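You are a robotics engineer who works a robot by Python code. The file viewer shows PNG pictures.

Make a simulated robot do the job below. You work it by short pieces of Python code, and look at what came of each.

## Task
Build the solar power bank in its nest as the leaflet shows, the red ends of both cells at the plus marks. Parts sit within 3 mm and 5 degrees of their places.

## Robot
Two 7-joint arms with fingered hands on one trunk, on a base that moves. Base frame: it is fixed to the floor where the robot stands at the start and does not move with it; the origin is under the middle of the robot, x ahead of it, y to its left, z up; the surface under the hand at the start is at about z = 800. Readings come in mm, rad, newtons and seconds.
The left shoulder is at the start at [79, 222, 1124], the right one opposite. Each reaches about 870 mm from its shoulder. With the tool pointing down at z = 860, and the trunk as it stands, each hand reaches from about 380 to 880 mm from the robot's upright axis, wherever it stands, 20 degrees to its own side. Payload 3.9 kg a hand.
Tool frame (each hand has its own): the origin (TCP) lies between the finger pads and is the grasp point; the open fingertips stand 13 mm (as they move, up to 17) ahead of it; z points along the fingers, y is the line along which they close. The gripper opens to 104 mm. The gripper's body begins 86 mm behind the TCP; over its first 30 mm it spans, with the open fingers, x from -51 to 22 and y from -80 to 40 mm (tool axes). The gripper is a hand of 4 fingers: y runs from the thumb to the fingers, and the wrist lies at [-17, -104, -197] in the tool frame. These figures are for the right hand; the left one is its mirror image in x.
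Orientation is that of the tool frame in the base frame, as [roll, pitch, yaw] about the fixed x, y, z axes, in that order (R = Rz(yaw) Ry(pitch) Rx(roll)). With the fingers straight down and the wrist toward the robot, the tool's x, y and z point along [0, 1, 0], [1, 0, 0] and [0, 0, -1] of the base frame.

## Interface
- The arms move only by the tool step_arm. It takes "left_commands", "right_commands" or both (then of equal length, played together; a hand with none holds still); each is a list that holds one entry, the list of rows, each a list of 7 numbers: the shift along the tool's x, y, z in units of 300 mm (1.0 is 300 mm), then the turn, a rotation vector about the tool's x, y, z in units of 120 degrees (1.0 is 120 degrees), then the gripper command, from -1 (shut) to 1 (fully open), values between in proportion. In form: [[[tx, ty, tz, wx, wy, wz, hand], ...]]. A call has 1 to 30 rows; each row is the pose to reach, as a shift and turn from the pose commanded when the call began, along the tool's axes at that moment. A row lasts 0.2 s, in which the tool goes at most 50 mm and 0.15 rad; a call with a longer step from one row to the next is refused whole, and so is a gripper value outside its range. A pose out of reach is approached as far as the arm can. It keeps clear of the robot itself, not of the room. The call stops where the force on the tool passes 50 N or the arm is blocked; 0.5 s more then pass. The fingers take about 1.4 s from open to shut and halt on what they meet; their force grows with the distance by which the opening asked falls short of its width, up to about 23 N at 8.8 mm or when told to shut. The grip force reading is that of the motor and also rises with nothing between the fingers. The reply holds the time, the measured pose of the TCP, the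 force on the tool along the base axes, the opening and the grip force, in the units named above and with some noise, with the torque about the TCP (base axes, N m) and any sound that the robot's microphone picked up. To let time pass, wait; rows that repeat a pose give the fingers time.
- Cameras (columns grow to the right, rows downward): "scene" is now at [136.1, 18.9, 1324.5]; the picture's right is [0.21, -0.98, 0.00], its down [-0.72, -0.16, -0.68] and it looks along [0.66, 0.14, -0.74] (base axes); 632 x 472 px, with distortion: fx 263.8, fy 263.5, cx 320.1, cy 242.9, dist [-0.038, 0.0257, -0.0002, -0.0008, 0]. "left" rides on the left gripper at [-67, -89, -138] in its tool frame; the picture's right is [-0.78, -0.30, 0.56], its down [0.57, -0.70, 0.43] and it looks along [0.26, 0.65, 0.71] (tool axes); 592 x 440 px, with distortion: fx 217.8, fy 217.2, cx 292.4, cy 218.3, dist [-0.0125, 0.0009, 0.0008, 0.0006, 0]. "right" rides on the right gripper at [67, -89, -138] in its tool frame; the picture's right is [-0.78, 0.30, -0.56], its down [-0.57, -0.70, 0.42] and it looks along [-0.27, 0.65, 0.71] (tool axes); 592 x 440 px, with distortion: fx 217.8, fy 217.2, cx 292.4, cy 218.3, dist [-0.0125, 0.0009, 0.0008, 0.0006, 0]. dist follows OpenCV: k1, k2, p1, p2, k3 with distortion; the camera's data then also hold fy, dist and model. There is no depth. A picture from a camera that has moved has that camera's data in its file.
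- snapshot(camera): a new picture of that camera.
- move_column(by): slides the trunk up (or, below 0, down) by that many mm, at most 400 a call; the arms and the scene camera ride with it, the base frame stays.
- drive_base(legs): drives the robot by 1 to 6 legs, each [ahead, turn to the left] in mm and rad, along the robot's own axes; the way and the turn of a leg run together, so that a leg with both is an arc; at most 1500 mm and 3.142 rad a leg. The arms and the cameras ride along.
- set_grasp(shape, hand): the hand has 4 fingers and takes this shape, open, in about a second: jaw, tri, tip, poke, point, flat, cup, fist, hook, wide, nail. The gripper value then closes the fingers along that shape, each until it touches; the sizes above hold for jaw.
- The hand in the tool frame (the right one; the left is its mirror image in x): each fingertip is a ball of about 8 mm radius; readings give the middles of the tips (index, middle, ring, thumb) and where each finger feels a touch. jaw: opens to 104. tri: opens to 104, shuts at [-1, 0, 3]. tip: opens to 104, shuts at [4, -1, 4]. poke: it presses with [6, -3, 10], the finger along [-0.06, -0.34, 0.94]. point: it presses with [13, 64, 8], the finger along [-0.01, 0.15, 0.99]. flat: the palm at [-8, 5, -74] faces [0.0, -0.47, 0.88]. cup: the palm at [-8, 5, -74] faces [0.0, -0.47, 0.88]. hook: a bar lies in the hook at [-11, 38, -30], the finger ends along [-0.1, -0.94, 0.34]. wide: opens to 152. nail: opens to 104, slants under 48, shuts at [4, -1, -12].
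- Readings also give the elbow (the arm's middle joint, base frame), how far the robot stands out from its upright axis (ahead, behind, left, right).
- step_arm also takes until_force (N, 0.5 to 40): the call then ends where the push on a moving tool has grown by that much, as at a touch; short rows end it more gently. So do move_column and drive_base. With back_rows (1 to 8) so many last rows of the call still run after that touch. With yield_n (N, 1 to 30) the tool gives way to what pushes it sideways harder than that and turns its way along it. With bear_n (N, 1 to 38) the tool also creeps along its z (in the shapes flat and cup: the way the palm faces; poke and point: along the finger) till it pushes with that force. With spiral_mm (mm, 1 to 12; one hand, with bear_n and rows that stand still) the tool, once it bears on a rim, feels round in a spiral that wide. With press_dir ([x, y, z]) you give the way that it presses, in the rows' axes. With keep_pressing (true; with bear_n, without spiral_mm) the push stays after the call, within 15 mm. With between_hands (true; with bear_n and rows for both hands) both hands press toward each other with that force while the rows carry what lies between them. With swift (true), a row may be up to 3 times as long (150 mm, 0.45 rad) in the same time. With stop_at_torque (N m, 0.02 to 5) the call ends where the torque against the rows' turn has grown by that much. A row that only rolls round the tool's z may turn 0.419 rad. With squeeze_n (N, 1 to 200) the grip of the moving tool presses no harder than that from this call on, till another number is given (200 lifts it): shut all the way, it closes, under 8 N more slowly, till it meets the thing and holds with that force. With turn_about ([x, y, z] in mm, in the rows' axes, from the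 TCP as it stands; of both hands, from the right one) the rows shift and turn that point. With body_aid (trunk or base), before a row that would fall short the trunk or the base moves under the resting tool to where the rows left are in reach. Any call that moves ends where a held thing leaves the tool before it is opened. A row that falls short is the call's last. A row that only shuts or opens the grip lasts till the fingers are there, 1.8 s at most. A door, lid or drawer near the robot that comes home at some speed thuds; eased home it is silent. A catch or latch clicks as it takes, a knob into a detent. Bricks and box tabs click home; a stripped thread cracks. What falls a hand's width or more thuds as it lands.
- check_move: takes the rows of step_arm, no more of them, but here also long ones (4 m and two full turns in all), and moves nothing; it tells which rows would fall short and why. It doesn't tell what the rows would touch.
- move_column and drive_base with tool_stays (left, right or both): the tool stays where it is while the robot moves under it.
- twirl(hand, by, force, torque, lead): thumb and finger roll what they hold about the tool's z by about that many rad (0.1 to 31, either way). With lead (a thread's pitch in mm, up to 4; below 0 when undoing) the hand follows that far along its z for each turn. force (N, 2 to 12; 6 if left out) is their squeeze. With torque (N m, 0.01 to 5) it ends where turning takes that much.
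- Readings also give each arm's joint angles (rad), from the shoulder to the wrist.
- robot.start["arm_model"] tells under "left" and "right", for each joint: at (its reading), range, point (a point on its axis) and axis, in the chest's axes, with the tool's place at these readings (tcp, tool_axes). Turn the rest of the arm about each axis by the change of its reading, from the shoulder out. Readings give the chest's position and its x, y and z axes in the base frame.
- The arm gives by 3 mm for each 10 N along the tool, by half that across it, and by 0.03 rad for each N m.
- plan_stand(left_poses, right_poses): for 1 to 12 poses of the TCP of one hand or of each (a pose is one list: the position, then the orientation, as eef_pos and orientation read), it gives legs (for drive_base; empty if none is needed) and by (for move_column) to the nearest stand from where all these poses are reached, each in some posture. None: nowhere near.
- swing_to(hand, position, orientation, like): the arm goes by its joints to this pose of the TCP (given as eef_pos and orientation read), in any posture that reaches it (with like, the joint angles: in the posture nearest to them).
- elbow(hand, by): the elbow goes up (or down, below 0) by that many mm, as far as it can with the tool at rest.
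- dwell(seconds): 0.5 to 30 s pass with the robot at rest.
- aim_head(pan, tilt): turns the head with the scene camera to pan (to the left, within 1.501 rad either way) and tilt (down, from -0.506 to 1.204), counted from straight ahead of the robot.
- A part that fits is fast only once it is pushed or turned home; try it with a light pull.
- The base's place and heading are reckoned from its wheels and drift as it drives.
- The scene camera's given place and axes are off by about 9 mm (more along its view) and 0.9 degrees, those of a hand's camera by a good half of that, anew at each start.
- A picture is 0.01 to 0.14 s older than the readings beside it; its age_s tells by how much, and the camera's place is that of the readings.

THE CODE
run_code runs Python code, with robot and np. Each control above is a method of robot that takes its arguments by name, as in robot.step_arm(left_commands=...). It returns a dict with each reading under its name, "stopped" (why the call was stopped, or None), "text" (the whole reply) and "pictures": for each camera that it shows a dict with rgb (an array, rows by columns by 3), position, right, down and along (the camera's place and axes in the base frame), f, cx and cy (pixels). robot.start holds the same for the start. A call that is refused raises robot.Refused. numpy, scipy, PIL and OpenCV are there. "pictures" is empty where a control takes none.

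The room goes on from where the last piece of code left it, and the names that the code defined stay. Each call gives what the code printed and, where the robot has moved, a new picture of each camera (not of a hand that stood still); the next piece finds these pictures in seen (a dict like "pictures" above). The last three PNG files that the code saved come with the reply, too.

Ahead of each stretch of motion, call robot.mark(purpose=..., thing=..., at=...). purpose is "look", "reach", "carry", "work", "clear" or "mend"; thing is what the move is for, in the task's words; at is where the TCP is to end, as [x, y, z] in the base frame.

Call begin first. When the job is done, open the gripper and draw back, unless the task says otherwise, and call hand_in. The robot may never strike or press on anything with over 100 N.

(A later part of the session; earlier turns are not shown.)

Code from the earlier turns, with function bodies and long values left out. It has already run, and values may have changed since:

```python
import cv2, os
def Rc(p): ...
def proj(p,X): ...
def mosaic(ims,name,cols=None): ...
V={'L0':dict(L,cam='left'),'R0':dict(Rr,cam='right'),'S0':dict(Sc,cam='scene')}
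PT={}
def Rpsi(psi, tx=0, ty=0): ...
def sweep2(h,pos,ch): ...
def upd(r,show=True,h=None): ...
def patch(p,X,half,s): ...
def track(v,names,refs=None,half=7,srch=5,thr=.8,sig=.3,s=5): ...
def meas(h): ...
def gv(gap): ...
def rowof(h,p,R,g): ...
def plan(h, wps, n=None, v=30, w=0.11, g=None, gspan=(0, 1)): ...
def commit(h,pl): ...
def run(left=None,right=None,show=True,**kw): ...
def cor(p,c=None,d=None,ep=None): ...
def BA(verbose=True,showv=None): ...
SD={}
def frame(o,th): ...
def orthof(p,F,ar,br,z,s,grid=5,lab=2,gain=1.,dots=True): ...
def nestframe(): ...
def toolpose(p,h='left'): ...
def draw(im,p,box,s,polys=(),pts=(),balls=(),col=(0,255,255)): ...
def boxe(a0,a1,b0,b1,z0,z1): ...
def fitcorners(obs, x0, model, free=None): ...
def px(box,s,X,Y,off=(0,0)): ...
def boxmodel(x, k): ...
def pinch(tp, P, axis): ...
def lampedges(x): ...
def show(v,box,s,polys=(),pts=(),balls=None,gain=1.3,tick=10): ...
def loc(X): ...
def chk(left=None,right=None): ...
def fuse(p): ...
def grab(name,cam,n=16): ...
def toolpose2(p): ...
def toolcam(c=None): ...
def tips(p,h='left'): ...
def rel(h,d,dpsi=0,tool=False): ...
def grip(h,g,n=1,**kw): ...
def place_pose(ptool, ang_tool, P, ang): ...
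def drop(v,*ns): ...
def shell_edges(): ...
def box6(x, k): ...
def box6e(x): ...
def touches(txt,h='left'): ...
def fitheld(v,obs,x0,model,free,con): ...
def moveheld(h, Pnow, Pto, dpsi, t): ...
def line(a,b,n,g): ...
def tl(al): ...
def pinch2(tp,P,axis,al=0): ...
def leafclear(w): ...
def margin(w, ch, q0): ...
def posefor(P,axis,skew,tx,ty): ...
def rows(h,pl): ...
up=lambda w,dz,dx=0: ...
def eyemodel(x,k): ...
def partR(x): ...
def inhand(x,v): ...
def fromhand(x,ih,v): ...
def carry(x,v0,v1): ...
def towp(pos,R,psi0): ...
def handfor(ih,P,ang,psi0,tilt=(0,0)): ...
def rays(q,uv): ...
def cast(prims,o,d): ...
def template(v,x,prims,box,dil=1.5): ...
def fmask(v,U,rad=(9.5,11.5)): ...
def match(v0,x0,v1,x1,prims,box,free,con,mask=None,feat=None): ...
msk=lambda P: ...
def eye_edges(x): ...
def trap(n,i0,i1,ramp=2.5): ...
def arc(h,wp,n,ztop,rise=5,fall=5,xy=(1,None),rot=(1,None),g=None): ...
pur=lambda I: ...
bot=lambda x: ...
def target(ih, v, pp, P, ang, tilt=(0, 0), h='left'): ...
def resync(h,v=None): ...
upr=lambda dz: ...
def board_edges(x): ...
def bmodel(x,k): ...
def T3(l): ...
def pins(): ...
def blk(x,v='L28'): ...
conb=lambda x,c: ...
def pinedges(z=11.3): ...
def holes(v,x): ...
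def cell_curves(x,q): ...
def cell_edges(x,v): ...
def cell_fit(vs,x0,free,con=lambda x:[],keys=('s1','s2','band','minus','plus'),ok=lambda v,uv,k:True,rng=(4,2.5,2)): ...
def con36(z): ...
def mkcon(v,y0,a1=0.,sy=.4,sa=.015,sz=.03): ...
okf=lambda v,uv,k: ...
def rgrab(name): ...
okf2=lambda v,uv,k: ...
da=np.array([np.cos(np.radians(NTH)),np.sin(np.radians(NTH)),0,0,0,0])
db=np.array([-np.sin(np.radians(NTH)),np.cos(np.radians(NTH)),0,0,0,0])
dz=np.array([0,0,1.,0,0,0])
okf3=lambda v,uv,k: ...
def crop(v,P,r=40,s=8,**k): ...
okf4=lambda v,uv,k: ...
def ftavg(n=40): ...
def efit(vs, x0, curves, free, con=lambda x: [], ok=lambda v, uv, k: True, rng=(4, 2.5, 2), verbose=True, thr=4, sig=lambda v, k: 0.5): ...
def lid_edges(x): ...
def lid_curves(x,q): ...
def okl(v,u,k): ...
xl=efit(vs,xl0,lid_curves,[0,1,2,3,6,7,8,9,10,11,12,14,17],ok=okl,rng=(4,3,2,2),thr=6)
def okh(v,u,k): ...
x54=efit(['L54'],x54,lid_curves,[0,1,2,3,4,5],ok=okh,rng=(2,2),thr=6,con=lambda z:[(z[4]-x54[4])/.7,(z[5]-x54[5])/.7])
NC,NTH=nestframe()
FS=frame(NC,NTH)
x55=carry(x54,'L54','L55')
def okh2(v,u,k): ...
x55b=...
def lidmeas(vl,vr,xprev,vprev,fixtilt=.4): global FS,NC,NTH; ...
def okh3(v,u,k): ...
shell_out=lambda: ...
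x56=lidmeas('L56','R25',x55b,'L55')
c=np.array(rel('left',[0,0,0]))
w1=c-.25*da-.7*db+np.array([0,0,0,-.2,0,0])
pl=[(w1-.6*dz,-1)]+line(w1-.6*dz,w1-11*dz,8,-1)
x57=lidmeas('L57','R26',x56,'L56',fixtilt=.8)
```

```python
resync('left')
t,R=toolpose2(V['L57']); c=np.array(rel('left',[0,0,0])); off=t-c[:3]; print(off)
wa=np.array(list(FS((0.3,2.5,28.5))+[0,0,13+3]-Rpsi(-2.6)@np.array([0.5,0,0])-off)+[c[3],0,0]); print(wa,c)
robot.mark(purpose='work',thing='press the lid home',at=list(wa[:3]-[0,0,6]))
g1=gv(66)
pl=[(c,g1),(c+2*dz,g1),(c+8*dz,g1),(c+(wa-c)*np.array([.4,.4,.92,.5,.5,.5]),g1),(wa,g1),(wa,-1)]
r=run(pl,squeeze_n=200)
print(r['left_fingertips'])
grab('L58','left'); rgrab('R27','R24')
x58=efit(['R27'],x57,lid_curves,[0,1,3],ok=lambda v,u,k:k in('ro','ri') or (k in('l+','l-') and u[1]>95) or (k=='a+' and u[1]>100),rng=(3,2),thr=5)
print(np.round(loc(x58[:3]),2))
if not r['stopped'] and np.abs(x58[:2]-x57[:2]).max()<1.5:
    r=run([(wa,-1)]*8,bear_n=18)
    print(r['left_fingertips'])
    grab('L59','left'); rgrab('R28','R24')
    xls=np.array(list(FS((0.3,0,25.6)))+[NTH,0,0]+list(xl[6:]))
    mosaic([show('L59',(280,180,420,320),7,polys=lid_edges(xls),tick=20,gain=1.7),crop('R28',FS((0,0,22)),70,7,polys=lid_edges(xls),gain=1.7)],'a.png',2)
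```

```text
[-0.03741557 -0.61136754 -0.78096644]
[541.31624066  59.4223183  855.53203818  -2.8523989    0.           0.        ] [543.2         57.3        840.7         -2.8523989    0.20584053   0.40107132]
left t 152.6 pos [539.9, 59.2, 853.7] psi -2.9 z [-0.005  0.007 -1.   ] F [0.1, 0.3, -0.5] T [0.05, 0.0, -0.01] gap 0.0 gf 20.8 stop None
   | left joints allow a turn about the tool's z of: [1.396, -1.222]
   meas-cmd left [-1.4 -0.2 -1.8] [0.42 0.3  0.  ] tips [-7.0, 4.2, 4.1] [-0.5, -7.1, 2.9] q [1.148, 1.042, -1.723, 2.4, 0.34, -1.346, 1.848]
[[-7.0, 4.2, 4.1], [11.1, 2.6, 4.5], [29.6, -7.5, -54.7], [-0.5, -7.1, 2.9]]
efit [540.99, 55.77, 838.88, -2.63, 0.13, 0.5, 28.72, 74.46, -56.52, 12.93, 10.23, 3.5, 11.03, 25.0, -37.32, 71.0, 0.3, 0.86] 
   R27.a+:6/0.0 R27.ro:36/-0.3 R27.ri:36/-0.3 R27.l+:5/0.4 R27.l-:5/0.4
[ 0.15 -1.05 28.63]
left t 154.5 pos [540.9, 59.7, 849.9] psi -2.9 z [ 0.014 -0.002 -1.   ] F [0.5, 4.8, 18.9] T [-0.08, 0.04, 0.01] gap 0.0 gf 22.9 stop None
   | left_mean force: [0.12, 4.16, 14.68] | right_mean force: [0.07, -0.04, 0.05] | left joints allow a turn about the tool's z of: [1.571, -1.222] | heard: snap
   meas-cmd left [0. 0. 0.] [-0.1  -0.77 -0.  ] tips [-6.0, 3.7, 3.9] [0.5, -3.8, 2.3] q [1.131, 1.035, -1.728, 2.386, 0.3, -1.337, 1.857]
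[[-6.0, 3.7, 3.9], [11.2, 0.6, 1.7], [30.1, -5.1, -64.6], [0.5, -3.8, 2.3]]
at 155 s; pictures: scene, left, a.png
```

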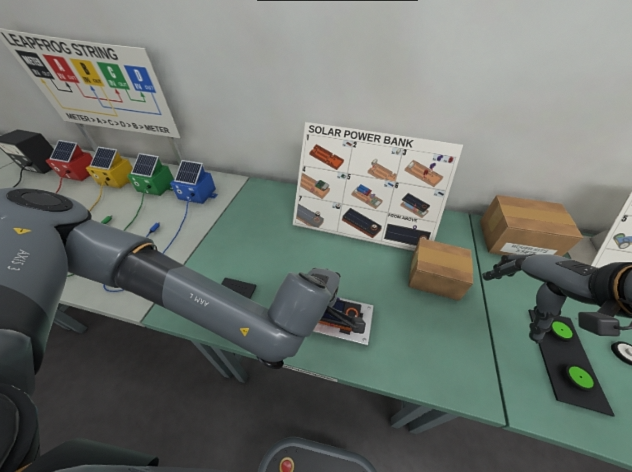

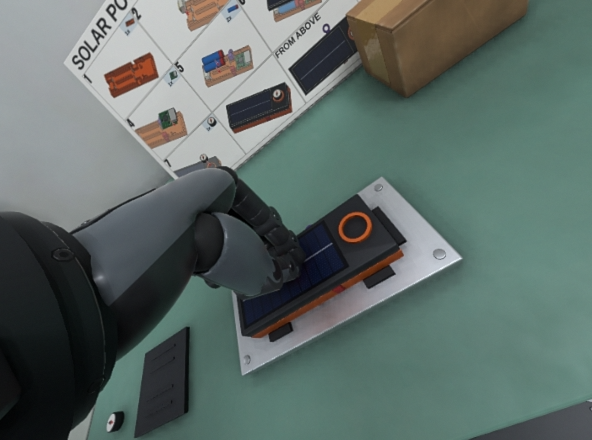

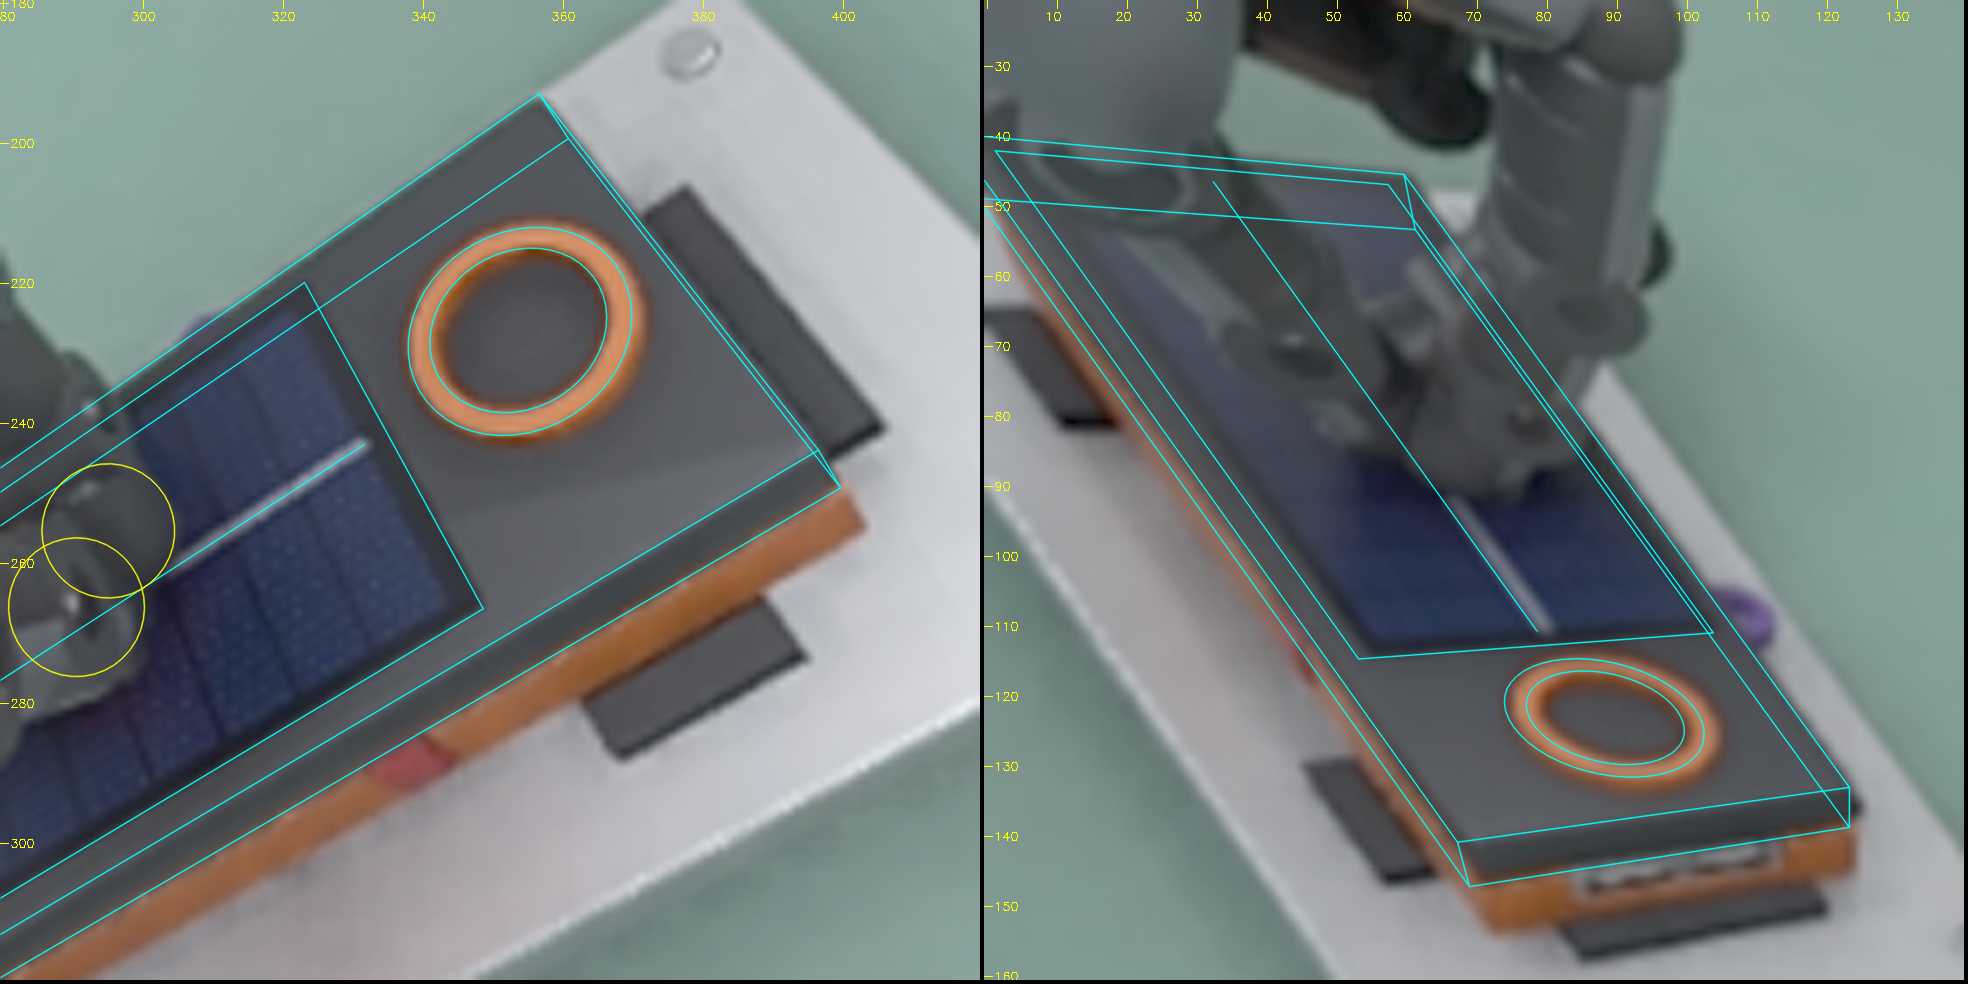

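```python
track('L59',['pNL','pFR','pNR','pFL'],refs=['L6','L7','L9','L37','L39','L42'])
track('R28',['pNL','pFR','pNR','pFL','sFR','sNR'],refs=['R3','R16'])
BA(True,showv=['L59','R28']); NC,NTH=nestframe(); FS=frame(NC,NTH)
def ok59(v,u,k):
    if v[0]=='L': return (k in('ro','ri','p0')) or (k in('l+','l-','a+') and u[0]>308) or (k=='t-')
    return k in('ro','ri') or (k in('l+','l-') and u[1]>96) or (k=='a+' and 112<u[1]<130) or (k=='b+' and 40<u[0]<60)
x59=efit(['L59','R28'],xls,lid_curves,[0,1,2,3,4,5],ok=ok59,rng=(3,2,2),thr=5)
print(np.round(loc(x59[:3]),2),np.round(x59[3:6],2))
xls=np.array(list(FS((0.3,0,25.6)))+[NTH,0,0]+list(xl[6:]))
mosaic([show('L59',(225,235,415,385),8,polys=[lid_edges(xls)[1]],balls=[],tick=20,gain=1.7)],'a.png',1)
mosaic([show('L58',(225,235,415,385),5,balls=[],tick=20,gain=1.7),show('L59',(225,235,415,385),5,balls=[],tick=20,gain=1.7)],'b.png',2)
```

```text
L59 pNL 0.99 (-0.6 -0.2); pFR 1.00 (-0.9 0.6)
R28 pFR 1.00 (0.5 -0.9); pNR 1.00 (0.5 -1.3); sFR 0.98 (1.1 -0.0); sNR 0.97 (1.7 -0.6)
left [ 0.58 -0.8  -5.83] [ 0.04  0.39 -0.69] sd [0.34 0.27 0.4 ] [0.04 0.04 0.03]
right [0.4  1.94 1.71] [-0.02 -0.25 -0.49] sd [0.76 0.69 0.77] [0.09 0.12 0.07]
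scene [ 3.42 -5.19  4.63] [-0.6   0.75 -0.11] sd [1.45 1.6  0.86] [0.15 0.13 0.08]
L59 rms 0.11 d [ 0.3 -0.3  0.4] [-0.01 -0.03 -0.02] {}
R28 rms 0.37 d [-0.3  0.3  0.2] [0.04 0.03 0.02] {}
efit [541.25, 55.99, 837.27, -2.78, 0.29, -0.06, 28.72, 74.46, -56.52, 12.93, 10.23, 3.5, 11.03, 25.0, -37.32, 71.0, 0.3, 0.86] 
   L59.a+:9/0.0 L59.ro:36/-0.2 L59.ri:36/-0.1 L59.l+:5/-0.2 L59.l-:5/-0.1 L59.p0:11/-0.1 R28.a+:4/0.0 R28.b+:4/-0.0 R28.ro:36/-0.3 R28.ri:36/-0.3 R28.l+:5/0.3 R28.l-:5/0.5
[ 0.41 -0.82 27.05] [-2.78  0.29 -0.06]
at 155 s; pictures: a.png, b.png
```

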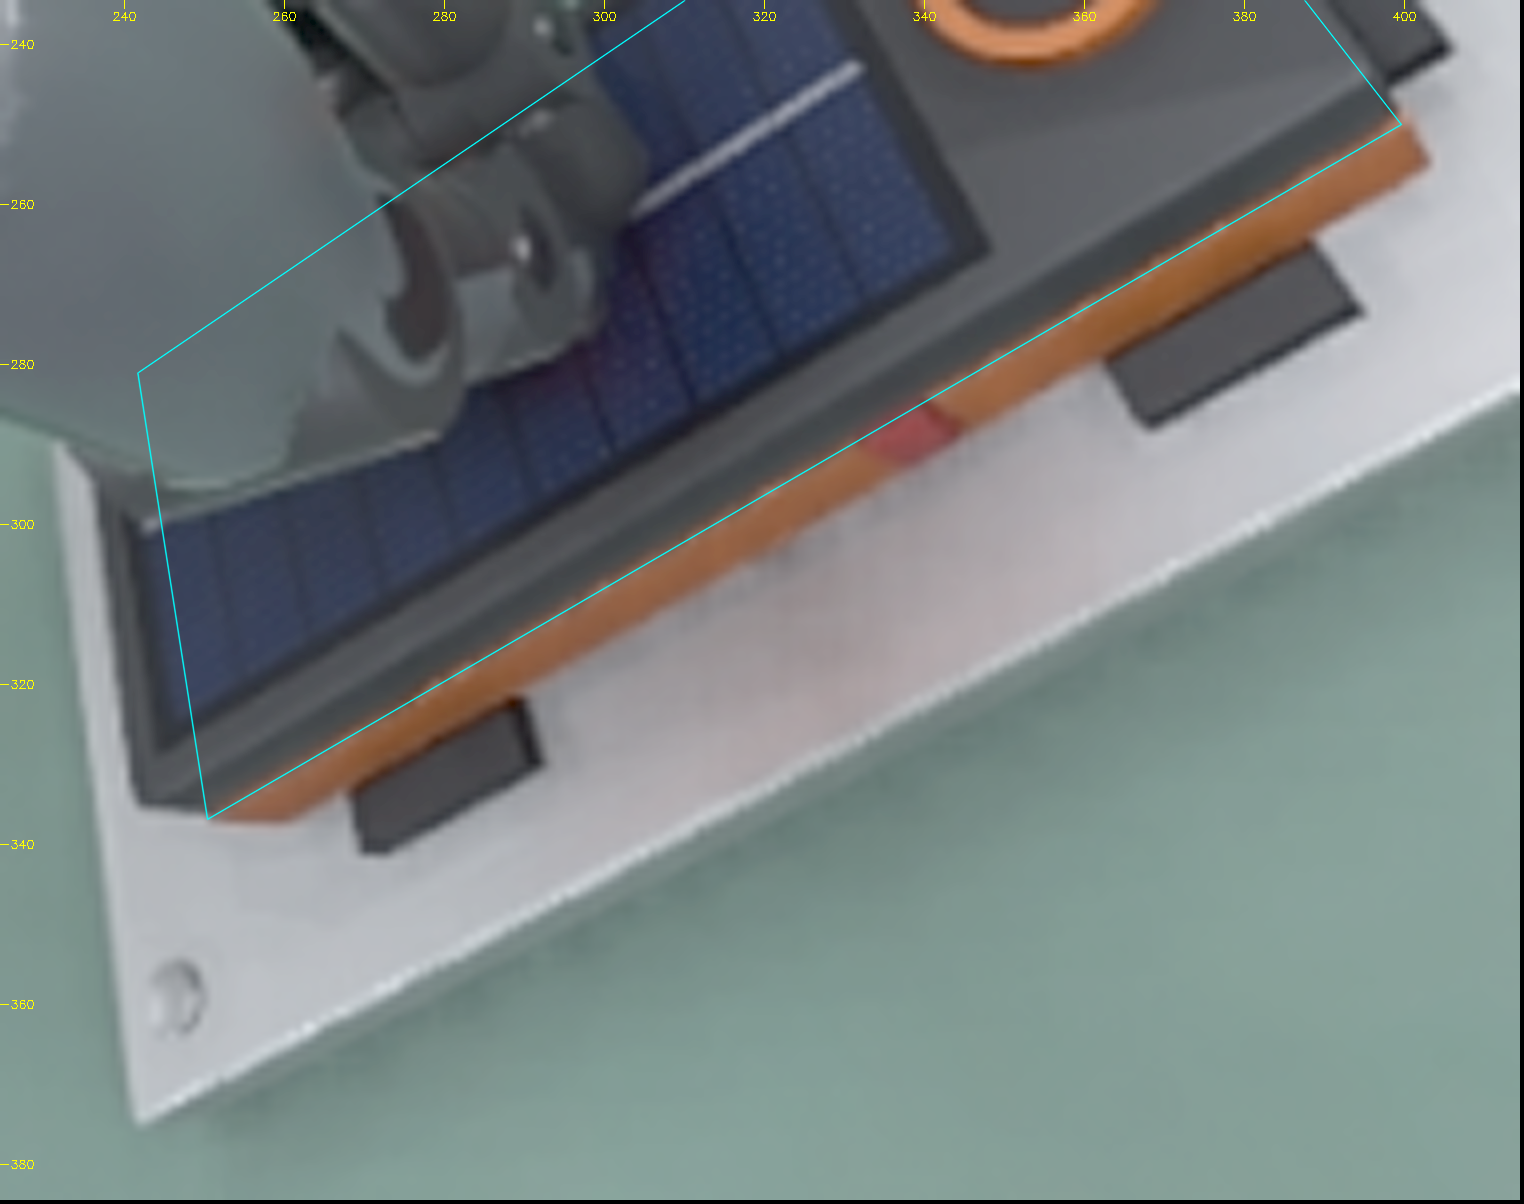

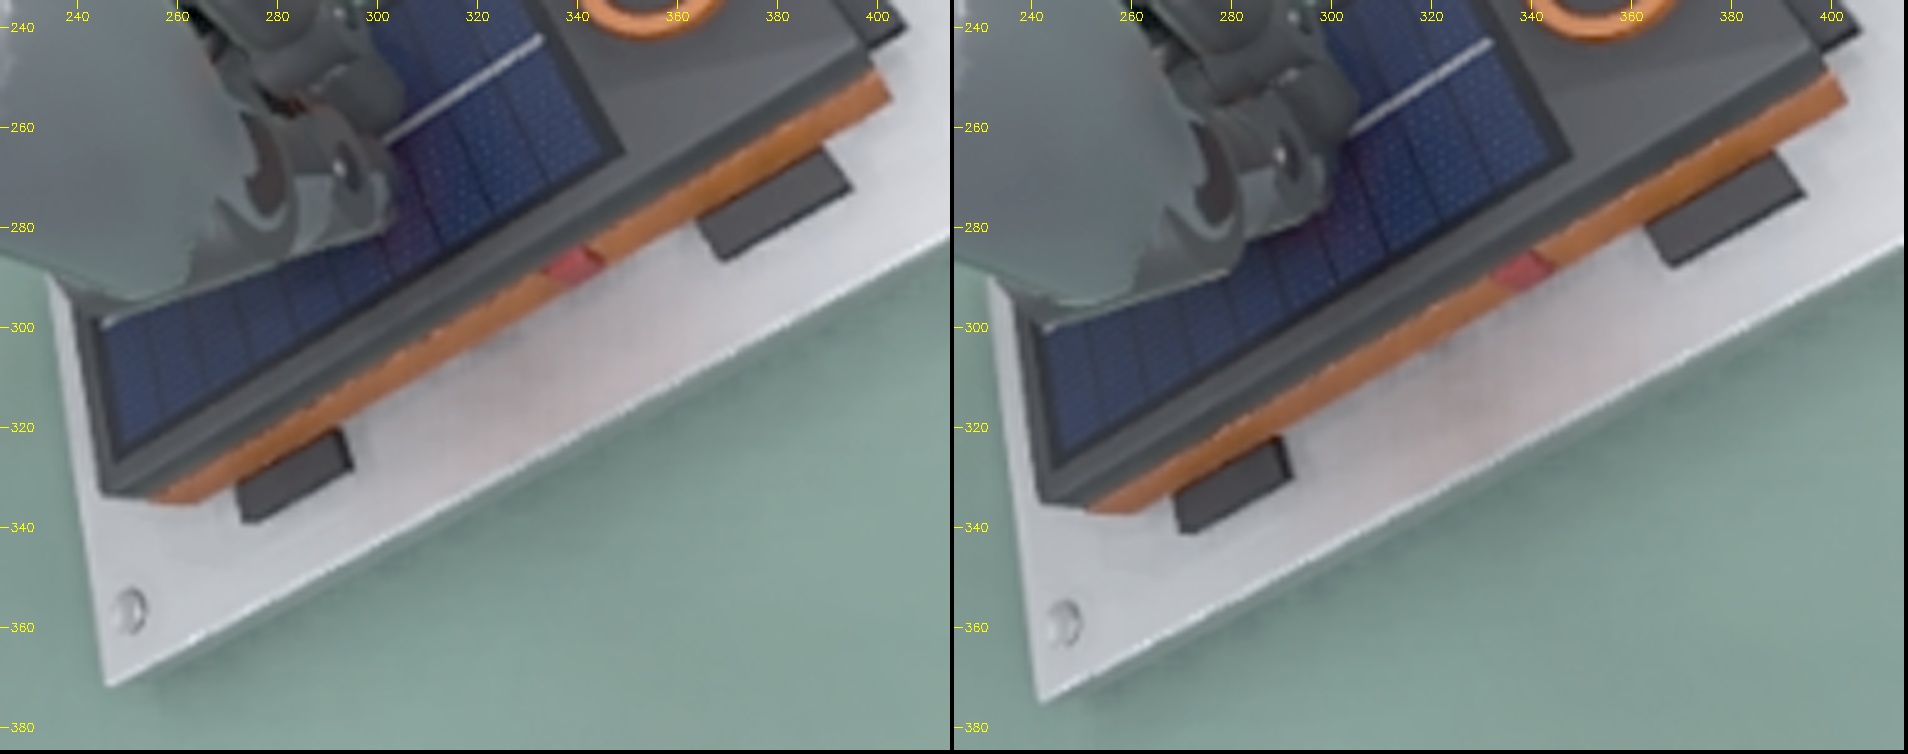

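```python
track('L58',['pNL','pFR','pNR','pFL'],refs=['L6','L7','L9','L37','L39','L42'])
track('R27',['pNL','pFR','pNR','pFL','sFR','sNR'],refs=['R3','R16'])
BA(False); NC,NTH=nestframe(); FS=frame(NC,NTH)
def ok60(v,u,k):
    if v[0]=='L': return (k in('ro','ri','p0','t-')) or (k in('l+','l-','a+') and u[0]>308) or (k=='b+' and u[1]>300)
    return k in('ro','ri') or (k in('l+','l-') and u[1]>96) or (k=='a+' and 112<u[1]<130) or (k=='b+' and 40<u[0]<58)
for a,b in(('L58','R27'),('L59','R28')):
    x=efit([a,b],x59,lid_curves,[0,1,2,3,4,5],ok=ok60,rng=(3,2,2),thr=5); print(np.round(loc(x[:3]),2),np.round(x[3:6],2))
mosaic([show(v,(55,115,135,165),11,balls=[],gain=1.8) for v in ('R23','R26','R27','R28')],'a.png',2)
# side wall, rectified: plane a=-28.4
def wall(v,a=-28.4,s=9,br=(-82,82),zr=(-2,32)):
    B,Z=np.meshgrid(br[1]-np.arange(int((br[1]-br[0])*s))/s,zr[1]-np.arange(int((zr[1]-zr[0])*s))/s)
    uv=proj(cor(V[v]),FS(np.stack([0*B+a,B,Z],-1))).astype(np.float32); im=cv2.remap(V[v]['rgb'],uv[...,0],uv[...,1],cv2.INTER_CUBIC)
    im=np.clip(255*(im/255.)**(1/1.7),0,255).astype(np.uint8)
    for z in range(0,32,5):
        r=int((zr[1]-z)*s); cv2.putText(im,str(z),(2,r+4),0,.4,(0,255,255),1)
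        for b in range(-80,81,10): cv2.circle(im,(int((br[1]-b)*s),r),1,(0,255,255),-1)
    return im
mosaic([wall(v) for v in ('L42','L50','L58','L59')],'b.png',1)
```

```text
L58 pNL 1.00 (-0.9 -0.3); pFR 1.00 (-0.5 -0.5)
R27 pFR 1.00 (-0.3 -0.1); pNR 1.00 (-0.6 -0.4); sFR 0.99 (0.3 1.0); sNR 0.98 (0.6 0.2)
efit [541.0, 55.57, 838.95, -2.72, 0.09, -0.04, 28.72, 74.46, -56.52, 12.93, 10.23, 3.5, 11.03, 25.0, -37.32, 71.0, 0.3, 0.86] 
   L58.a+:9/0.1 L58.b+:6/0.0 L58.ro:36/-0.1 L58.ri:36/-0.1 L58.l+:5/-0.2 L58.l-:5/-0.1 L58.p0:11/-0.1 R27.a+:5/0.1 R27.b+:3/-0.0 R27.ro:36/-0.3 R27.ri:36/-0.3 R27.l+:4/0.3 R27.l-:4/0.4
[ 0.21 -1.24 28.71] [-2.72  0.09 -0.04]
efit [541.26, 55.99, 837.22, -2.79, 0.22, -0.17, 28.72, 74.46, -56.52, 12.93, 10.23, 3.5, 11.03, 25.0, -37.32, 71.0, 0.3, 0.86] 
   L59.a+:9/0.1 L59.b+:6/0.1 L59.ro:36/-0.2 L59.ri:36/-0.1 L59.l+:5/-0.2 L59.l-:5/-0.1 L59.p0:11/-0.1 R28.a+:4/0.0 R28.b+:4/-0.1 R28.ro:36/-0.3 R28.ri:36/-0.3 R28.l+:5/0.3 R28.l-:5/0.5
[ 0.45 -0.81 26.98] [-2.79  0.22 -0.17]
at 155 s; pictures: a.png, b.png
```

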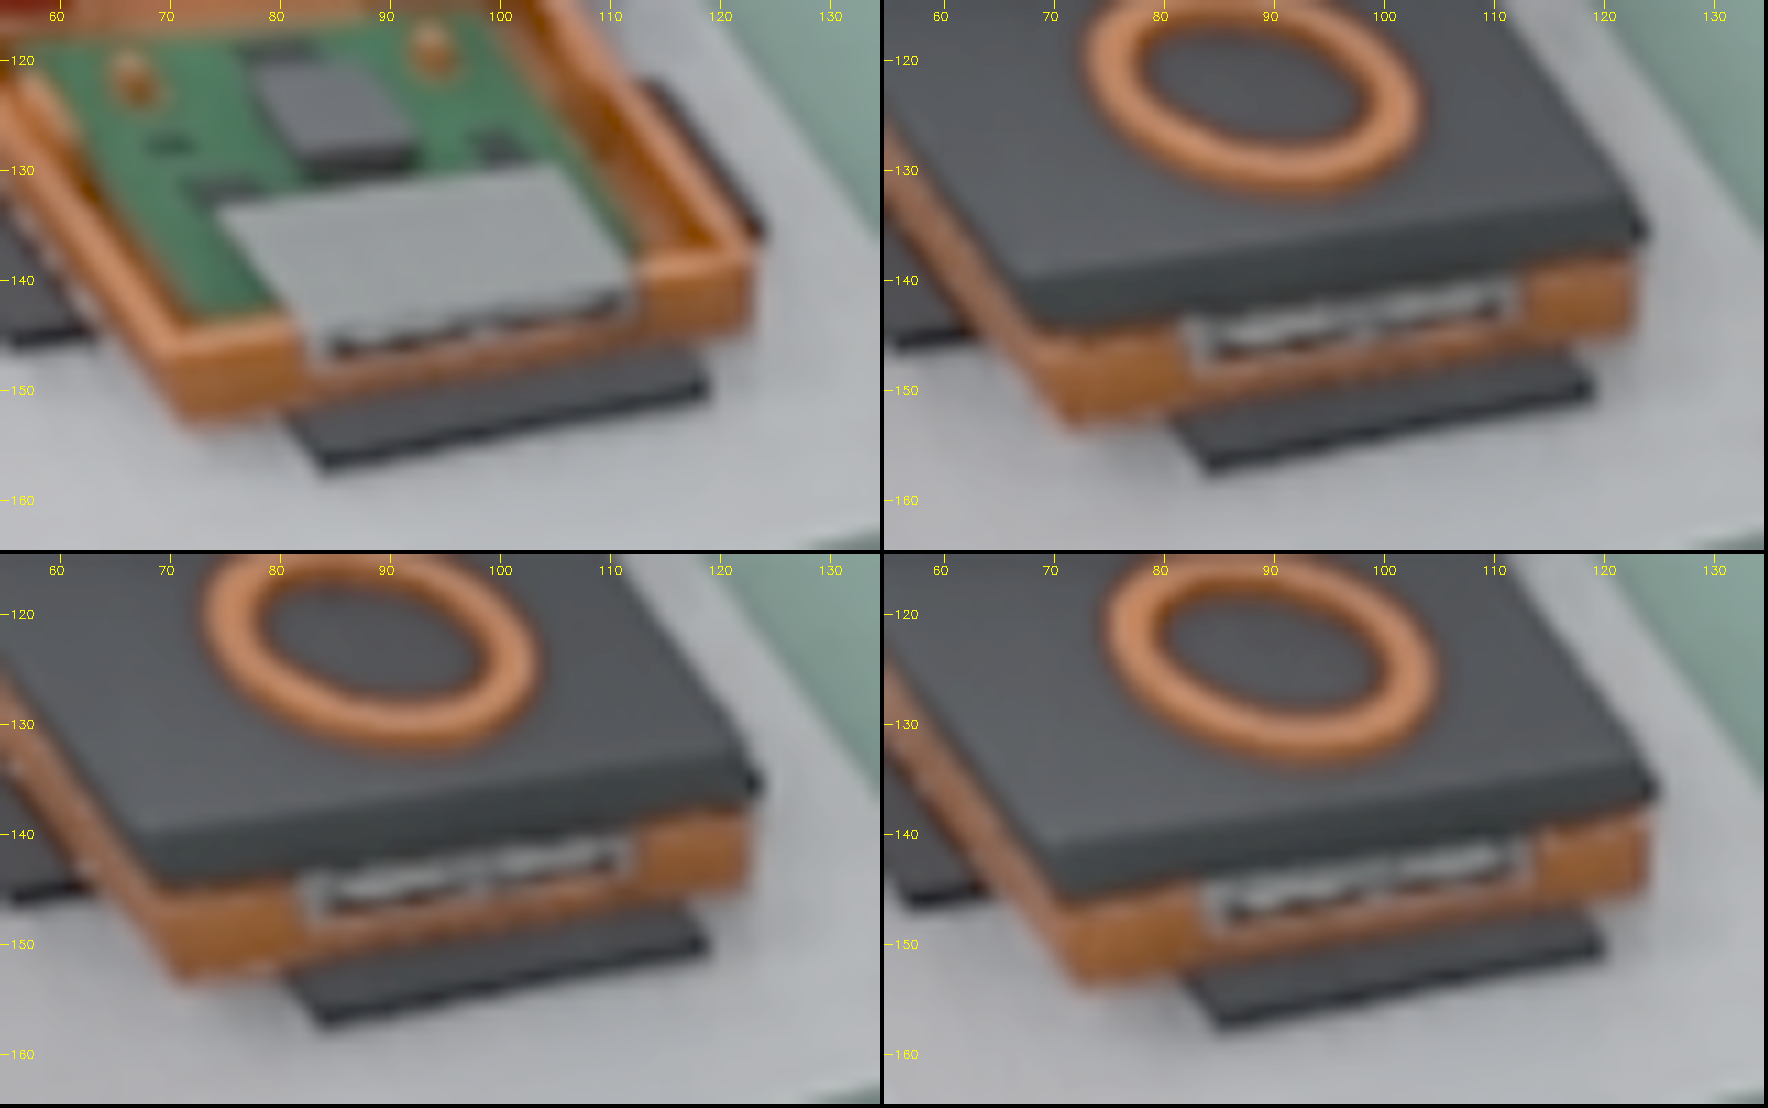

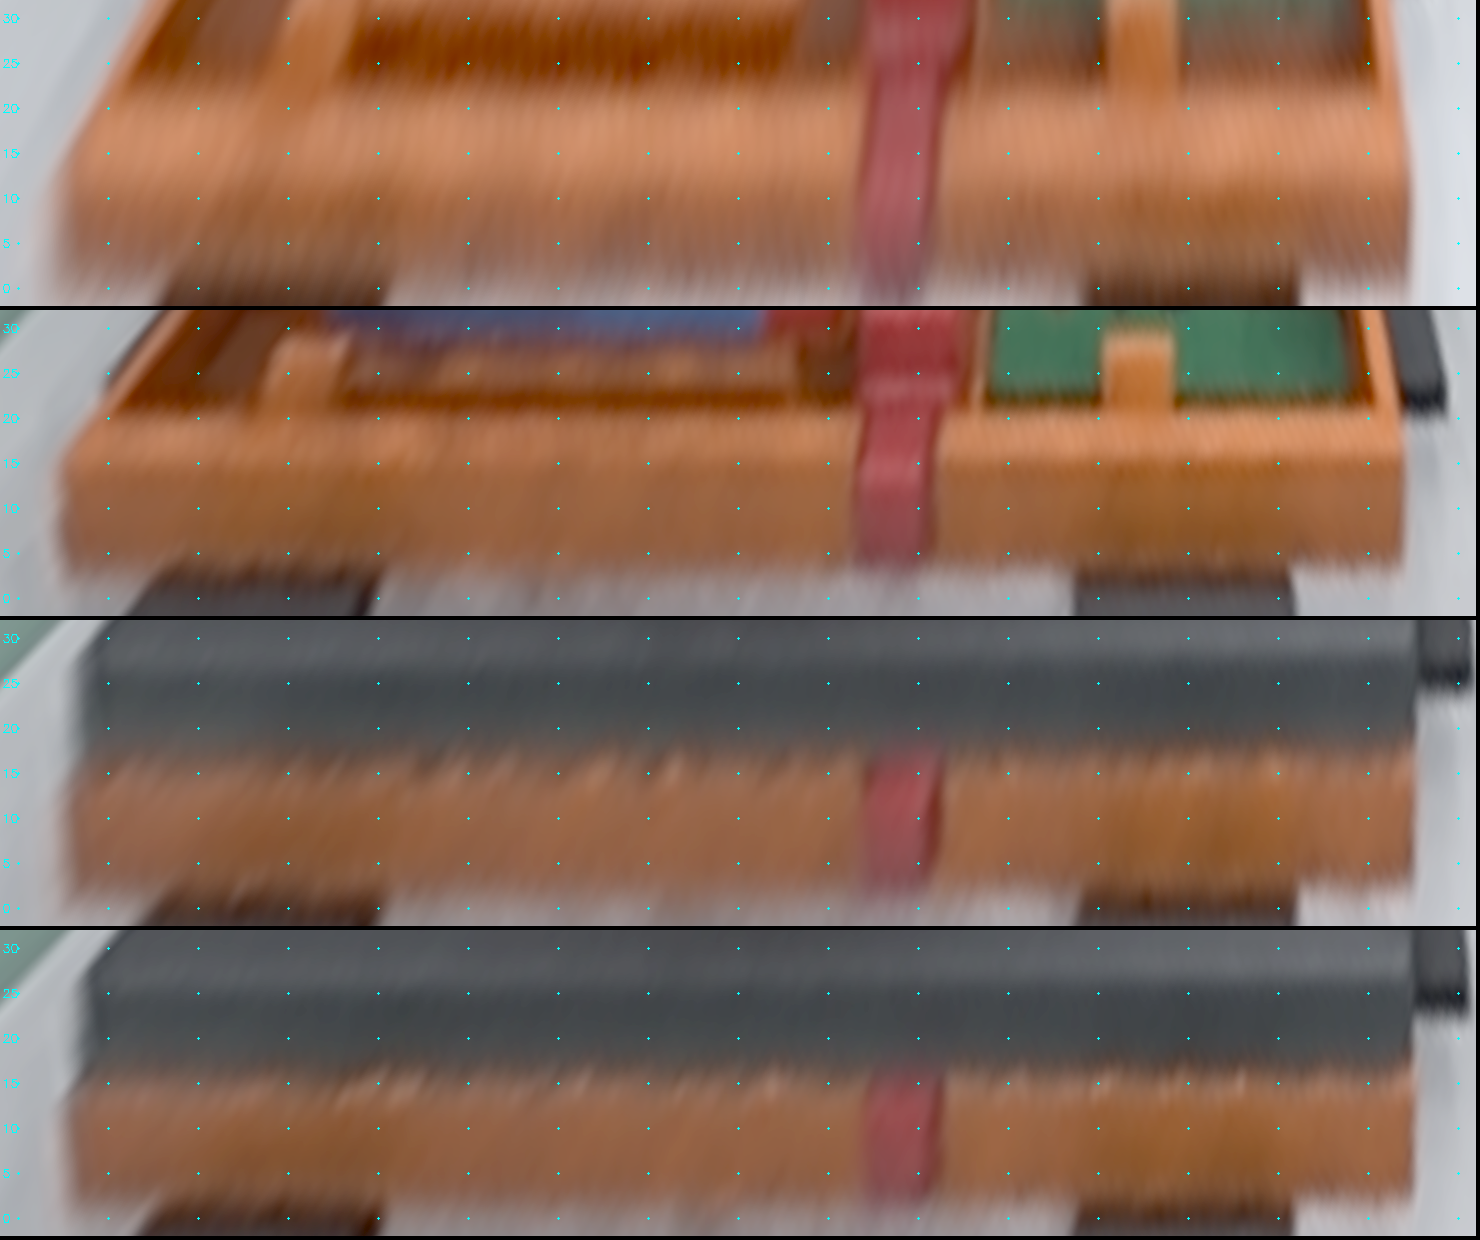

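```python
wa=np.array(rel('left',[0,0,0]))
r=run([(wa,-1)]*6,bear_n=30)
print(r['left_fingertips'])
def lidcheck(a,b):
    global NC,NTH,FS
    grab(a,'left'); grab(b,'right')
    track(a,['pNL','pFR','pNR','pFL'],refs=['L6','L7','L9','L37','L39','L42'])
    track(b,['pNL','pFR','pNR','pFL','sFR','sNR'],refs=['R3','R16'])
    BA(False); NC,NTH=nestframe(); FS=frame(NC,NTH)
    x=efit([a,b],x59,lid_curves,[0,1,2,3,4,5],ok=ok60,rng=(3,2,2),thr=5); print(np.round(loc(x[:3]),2),np.round(x[3:6],2)); return x
x60=lidcheck('L60','R29')
mosaic([show(v,(55,115,135,165),9,balls=[],gain=1.8) for v in ('R28','R29')],'a.png',2)
mosaic([wall(v) for v in ('L59','L60')],'b.png',1)
```

```text
left t 155.9 pos [540.1, 58.9, 849.8] psi -3.0 z [ 0.018 -0.004 -1.   ] F [-0.6, 6.6, 30.2] T [-0.07, 0.1, 0.0] gap 0.0 gf 23.0 stop None
   | left_mean force: [-1.02, 6.98, 28.17] | left_touch: [-, -, -, [-0.3, -3.9, 6.1]] | right_mean force: [-0.12, -0.27, 0.05] | left joints allow a turn about the tool's z of: [1.571, -1.222]
   meas-cmd left [0. 0. 0.] [-0.23 -1.06 -0.11] tips [-6.0, 3.7, 3.9] [0.3, -3.8, 0.5] q [1.126, 1.031, -1.726, 2.381, 0.293, -1.335, 1.857]
[[-6.0, 3.7, 3.9], [10.8, 1.0, 1.4], [30.1, -5.1, -64.6], [0.3, -3.8, 0.5]]
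L60 pNL 0.99 (-1.2 0.6); pFR 1.00 (-0.8 0.2)
R29 pFR 1.00 (-0.0 0.0); pNR 1.00 (-0.1 -0.1); sFR 0.97 (0.7 1.1); sNR 0.97 (1.0 0.4)
efit [541.24, 55.73, 837.46, -2.75, 0.22, -0.02, 28.72, 74.46, -56.52, 12.93, 10.23, 3.5, 11.03, 25.0, -37.32, 71.0, 0.3, 0.86] 
   L60.a+:9/0.1 L60.b+:6/0.0 L60.ro:36/-0.1 L60.ri:36/-0.0 L60.l+:5/-0.2 L60.l-:5/-0.2 L60.p0:11/-0.1 R29.a+:4/0.0 R29.b+:4/0.0 R29.ro:36/-0.3 R29.ri:36/-0.3 R29.l+:5/0.2 R29.l-:5/0.5
[ 0.46 -1.07 27.21] [-2.75  0.22 -0.02]
at 156 s; pictures: scene, a.png, b.png
```

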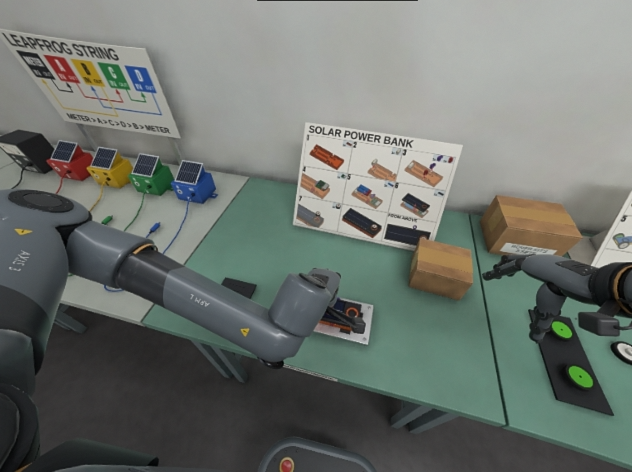

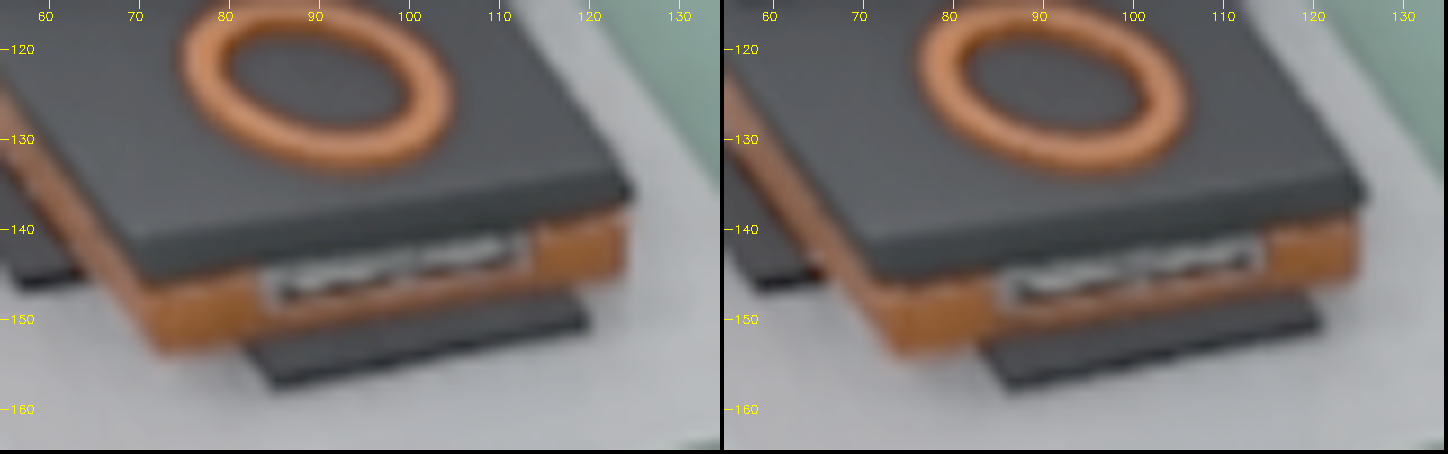

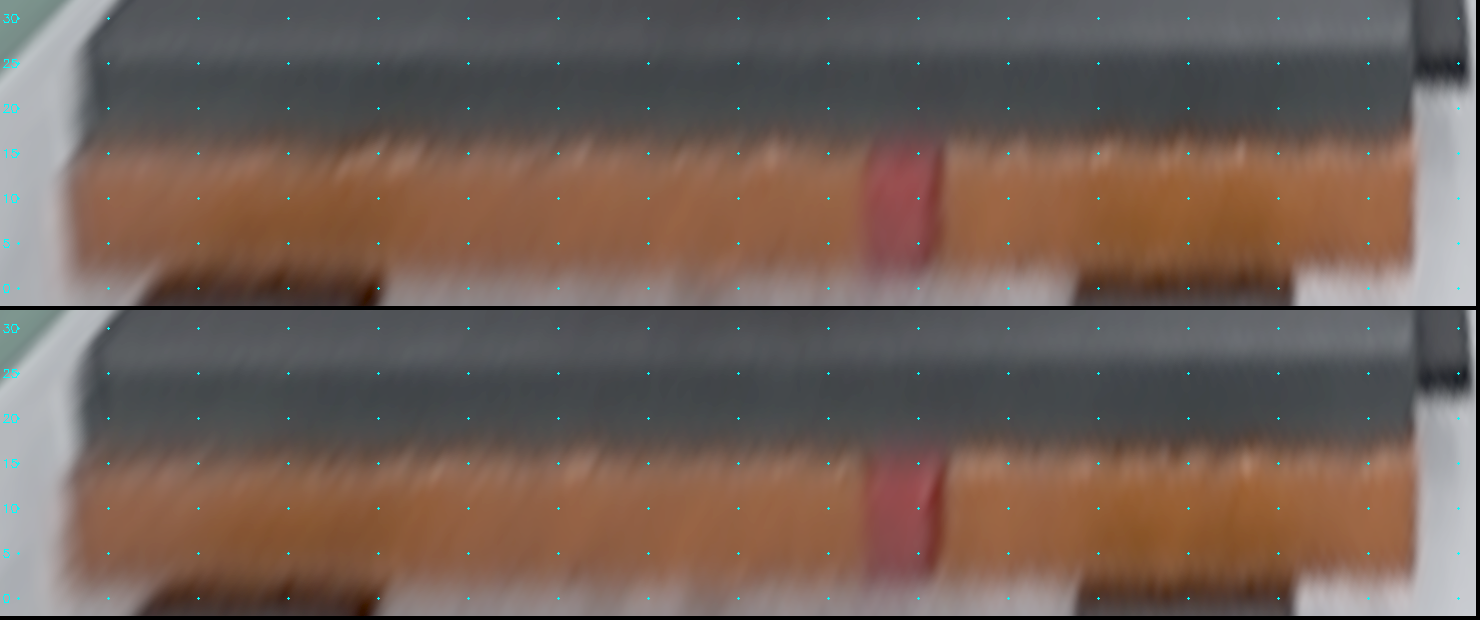

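```python
Pc=PT['comp']
mosaic([crop(v,Pc,26,11,gain=1.2) for v in ('L51','L52','L54','L35','L36','L44')],'a.png',3)
mosaic([show('L44',(270,20,320,65),14,balls=[],gain=1.0),show('L50',(262,58,312,103),14,balls=[],gain=1.0),show('L60',(265,62,315,107),14,balls=[],gain=1.0),show('L43',(275,30,325,75),14,balls=[],gain=1.0)],'b.png',2)
```

```text
at 156 s; pictures: a.png, b.png
```

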